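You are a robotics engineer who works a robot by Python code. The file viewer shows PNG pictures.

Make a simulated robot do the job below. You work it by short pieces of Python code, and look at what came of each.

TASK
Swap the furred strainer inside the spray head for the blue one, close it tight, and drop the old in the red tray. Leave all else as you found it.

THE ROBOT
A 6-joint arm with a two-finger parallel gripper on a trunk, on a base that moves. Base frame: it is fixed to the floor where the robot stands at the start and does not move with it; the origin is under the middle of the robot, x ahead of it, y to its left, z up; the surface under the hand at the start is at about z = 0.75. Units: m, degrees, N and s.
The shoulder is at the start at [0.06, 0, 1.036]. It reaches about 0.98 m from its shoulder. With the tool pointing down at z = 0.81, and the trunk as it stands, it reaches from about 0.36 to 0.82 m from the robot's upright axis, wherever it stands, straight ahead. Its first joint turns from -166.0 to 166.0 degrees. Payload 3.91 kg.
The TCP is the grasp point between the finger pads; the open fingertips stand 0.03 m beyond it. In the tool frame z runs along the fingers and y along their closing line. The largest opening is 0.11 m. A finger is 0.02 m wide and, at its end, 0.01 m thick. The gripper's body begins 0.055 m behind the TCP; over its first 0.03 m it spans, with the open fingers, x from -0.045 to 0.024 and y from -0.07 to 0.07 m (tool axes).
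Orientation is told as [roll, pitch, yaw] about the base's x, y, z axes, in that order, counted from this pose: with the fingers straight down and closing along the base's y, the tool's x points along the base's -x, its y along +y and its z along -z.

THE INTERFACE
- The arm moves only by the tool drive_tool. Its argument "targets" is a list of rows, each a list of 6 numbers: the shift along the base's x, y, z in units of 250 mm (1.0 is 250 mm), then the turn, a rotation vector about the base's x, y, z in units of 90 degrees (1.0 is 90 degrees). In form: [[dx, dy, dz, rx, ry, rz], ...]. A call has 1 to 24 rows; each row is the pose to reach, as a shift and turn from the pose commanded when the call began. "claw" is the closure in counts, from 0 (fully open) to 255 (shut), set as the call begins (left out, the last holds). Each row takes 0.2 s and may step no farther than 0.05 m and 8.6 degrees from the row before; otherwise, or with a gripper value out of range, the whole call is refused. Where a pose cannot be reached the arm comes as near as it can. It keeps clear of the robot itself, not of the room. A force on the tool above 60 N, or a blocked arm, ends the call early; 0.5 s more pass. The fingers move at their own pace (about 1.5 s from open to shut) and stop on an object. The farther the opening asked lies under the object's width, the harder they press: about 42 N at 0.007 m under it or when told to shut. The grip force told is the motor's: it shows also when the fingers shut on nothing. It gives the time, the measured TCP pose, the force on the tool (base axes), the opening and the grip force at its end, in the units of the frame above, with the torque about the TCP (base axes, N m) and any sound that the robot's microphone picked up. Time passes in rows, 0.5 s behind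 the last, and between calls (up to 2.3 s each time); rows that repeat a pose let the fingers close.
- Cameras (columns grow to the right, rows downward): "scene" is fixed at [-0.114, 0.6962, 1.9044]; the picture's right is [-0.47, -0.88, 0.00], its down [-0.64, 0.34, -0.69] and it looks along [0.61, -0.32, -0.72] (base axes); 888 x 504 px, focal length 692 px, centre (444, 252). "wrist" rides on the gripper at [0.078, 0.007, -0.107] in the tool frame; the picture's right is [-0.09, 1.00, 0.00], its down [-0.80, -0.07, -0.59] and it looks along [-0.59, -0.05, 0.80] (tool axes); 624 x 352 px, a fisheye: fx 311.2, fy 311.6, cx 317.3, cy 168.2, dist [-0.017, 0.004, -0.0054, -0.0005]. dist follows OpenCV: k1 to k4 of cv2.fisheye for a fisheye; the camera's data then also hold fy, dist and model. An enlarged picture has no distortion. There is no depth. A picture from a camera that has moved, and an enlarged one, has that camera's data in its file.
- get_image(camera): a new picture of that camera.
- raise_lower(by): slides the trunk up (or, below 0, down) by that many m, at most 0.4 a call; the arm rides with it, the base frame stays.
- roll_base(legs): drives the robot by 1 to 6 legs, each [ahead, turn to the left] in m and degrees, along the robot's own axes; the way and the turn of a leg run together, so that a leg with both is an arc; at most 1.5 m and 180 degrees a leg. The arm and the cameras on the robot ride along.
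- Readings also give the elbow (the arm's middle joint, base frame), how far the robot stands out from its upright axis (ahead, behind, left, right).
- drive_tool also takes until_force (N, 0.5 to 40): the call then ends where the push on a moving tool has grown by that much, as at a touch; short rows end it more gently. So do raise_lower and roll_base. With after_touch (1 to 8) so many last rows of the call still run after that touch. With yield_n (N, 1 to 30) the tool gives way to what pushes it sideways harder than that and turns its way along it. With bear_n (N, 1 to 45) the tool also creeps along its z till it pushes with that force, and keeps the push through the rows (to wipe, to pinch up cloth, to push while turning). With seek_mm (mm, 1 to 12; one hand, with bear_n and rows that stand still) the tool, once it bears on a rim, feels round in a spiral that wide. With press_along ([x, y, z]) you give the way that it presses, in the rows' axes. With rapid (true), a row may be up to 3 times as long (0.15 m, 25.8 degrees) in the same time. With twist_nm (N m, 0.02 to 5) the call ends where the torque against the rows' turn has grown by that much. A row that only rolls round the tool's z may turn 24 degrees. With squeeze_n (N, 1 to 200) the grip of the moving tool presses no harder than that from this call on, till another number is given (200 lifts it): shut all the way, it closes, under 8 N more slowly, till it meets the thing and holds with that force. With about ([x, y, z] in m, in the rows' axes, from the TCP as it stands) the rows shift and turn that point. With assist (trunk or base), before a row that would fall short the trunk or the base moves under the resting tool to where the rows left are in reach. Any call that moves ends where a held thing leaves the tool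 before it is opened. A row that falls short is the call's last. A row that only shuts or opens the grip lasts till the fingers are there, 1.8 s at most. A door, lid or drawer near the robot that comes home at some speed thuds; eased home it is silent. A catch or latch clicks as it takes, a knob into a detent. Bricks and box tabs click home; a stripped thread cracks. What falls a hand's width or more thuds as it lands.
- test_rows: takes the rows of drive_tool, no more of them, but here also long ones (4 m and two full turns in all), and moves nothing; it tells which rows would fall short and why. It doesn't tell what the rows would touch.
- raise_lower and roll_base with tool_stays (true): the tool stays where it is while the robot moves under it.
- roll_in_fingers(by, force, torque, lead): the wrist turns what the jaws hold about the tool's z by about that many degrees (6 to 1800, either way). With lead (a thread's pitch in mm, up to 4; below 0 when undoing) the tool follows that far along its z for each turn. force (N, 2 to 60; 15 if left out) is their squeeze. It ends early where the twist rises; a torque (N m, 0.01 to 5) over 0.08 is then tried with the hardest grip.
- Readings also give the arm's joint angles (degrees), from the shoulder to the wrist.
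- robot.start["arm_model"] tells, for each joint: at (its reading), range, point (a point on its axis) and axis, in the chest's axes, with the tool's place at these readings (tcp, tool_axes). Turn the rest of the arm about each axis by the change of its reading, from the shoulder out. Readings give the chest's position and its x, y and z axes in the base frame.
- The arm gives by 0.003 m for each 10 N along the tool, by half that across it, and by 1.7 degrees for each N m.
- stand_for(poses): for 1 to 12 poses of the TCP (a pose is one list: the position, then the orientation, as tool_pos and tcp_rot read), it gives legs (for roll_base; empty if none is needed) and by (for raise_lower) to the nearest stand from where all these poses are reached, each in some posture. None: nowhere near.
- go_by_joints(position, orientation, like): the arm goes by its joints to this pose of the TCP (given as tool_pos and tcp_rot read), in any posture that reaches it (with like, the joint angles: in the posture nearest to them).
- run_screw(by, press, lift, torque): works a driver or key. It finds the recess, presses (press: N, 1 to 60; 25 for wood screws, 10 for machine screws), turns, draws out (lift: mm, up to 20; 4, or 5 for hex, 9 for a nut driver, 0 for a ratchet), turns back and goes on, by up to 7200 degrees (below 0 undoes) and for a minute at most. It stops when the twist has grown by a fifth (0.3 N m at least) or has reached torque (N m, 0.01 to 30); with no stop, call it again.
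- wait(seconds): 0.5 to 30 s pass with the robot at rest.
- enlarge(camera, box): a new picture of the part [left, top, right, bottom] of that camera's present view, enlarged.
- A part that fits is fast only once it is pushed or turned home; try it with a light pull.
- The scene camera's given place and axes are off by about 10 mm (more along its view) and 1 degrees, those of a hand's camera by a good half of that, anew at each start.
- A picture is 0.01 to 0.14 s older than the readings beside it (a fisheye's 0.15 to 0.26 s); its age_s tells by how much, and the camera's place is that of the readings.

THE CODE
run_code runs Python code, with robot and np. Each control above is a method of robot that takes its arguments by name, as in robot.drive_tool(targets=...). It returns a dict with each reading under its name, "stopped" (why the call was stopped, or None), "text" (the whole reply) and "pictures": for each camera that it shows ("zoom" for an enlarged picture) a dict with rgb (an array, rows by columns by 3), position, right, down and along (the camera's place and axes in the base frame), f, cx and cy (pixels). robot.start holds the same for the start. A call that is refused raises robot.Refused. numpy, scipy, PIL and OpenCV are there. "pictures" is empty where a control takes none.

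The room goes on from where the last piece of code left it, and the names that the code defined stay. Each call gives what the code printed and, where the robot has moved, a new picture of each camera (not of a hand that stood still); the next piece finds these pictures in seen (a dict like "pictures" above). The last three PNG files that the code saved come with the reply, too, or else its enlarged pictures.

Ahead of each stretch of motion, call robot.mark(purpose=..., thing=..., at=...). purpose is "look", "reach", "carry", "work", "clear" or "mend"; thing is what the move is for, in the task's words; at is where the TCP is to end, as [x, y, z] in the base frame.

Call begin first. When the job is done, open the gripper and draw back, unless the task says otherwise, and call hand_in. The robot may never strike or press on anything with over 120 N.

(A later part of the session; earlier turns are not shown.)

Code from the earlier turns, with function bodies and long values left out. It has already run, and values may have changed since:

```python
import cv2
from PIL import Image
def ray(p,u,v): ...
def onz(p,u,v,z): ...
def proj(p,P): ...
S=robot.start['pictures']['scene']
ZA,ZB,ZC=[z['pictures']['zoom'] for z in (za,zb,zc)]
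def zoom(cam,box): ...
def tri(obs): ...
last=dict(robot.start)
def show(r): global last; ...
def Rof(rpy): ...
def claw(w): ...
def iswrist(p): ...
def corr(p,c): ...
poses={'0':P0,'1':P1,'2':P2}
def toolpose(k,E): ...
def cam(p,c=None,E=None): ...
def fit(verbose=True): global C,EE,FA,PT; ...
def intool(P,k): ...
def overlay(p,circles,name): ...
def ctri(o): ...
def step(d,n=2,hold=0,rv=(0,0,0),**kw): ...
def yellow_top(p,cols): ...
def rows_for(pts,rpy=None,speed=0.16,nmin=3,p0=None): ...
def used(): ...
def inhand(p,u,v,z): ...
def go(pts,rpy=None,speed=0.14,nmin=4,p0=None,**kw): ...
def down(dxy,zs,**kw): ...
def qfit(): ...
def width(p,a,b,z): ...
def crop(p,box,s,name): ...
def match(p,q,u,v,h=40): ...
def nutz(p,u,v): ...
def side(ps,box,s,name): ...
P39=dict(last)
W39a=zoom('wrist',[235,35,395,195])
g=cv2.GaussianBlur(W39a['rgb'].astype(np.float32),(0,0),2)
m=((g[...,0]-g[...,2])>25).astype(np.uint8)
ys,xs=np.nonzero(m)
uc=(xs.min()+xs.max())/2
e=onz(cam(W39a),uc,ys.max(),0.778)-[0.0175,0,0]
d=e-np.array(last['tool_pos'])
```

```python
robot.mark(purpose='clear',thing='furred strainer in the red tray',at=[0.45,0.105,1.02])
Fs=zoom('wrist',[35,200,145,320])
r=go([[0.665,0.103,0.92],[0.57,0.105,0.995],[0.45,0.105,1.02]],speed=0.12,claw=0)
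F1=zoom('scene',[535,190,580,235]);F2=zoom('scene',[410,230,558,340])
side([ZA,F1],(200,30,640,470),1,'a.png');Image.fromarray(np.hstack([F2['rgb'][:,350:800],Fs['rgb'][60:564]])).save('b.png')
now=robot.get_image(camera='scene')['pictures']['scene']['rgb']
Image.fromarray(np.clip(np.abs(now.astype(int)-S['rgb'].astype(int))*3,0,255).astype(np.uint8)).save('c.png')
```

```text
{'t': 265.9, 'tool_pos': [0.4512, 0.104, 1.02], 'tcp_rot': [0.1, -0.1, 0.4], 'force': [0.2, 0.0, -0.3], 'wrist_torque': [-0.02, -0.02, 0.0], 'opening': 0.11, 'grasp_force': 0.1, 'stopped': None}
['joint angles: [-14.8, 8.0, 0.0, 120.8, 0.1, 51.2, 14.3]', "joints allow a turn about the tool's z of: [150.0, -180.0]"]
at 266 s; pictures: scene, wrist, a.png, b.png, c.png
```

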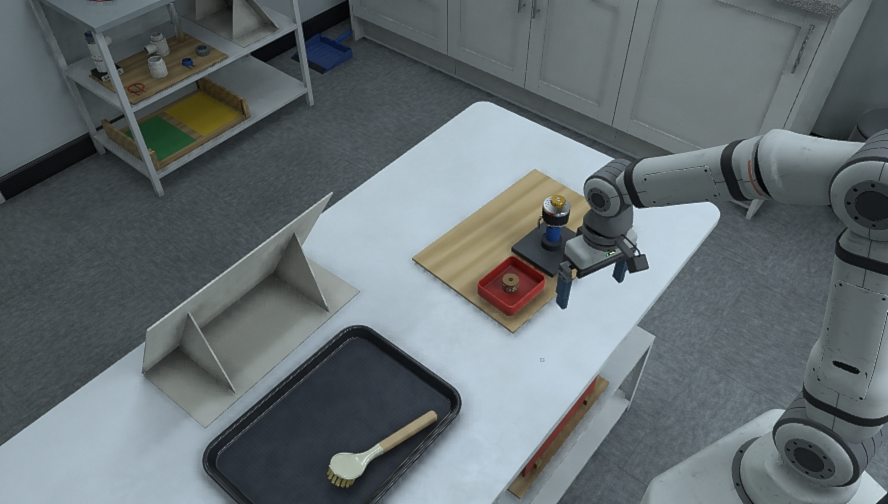

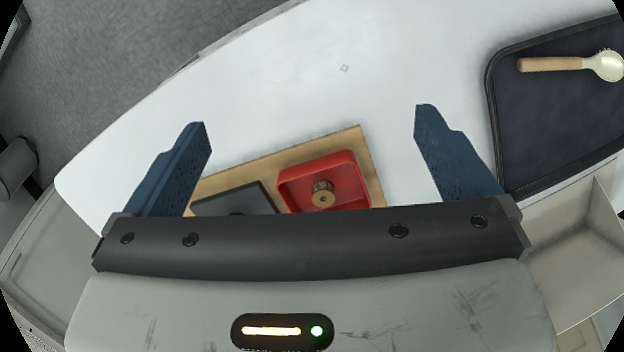

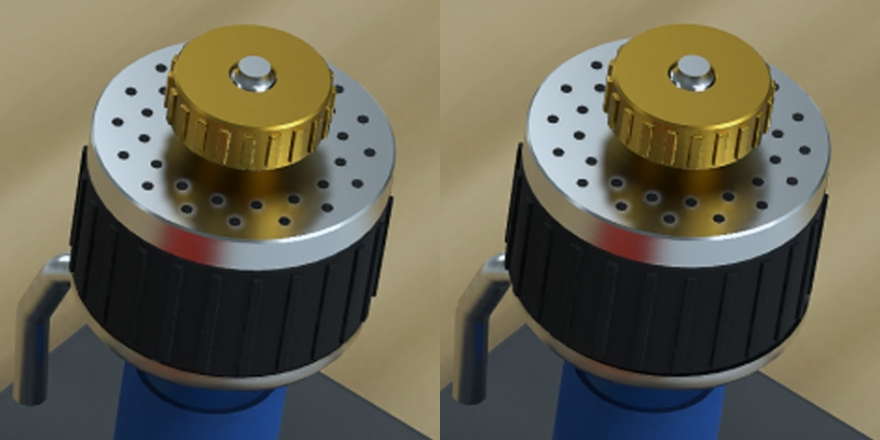

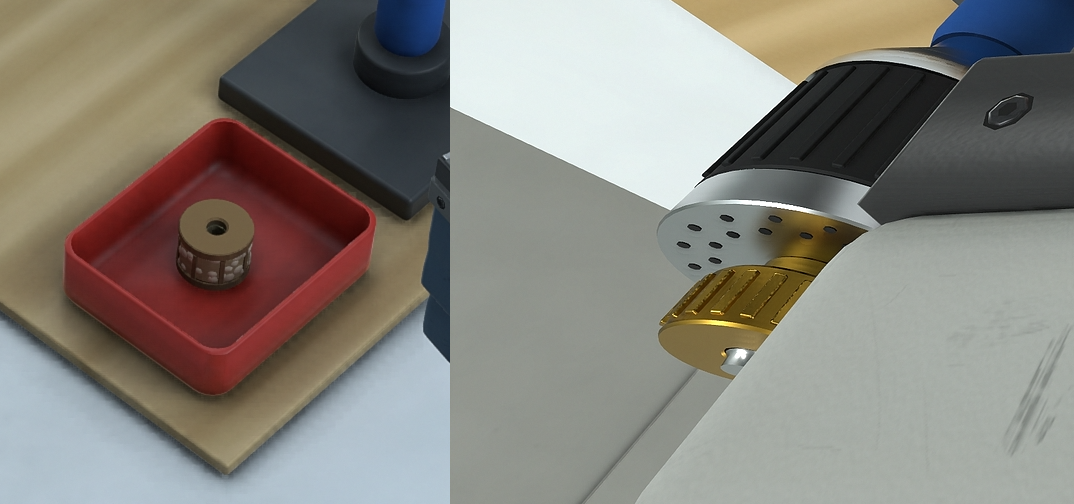

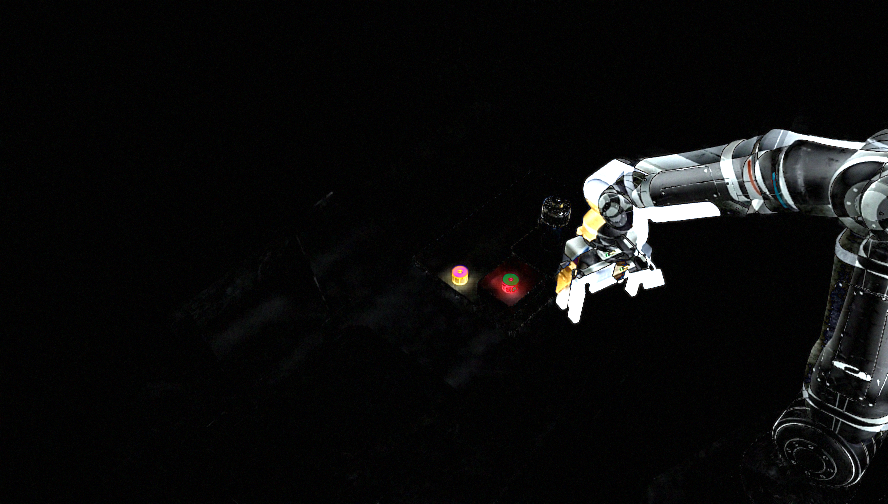

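Request:
hand_in()

```text
Handed in.
```

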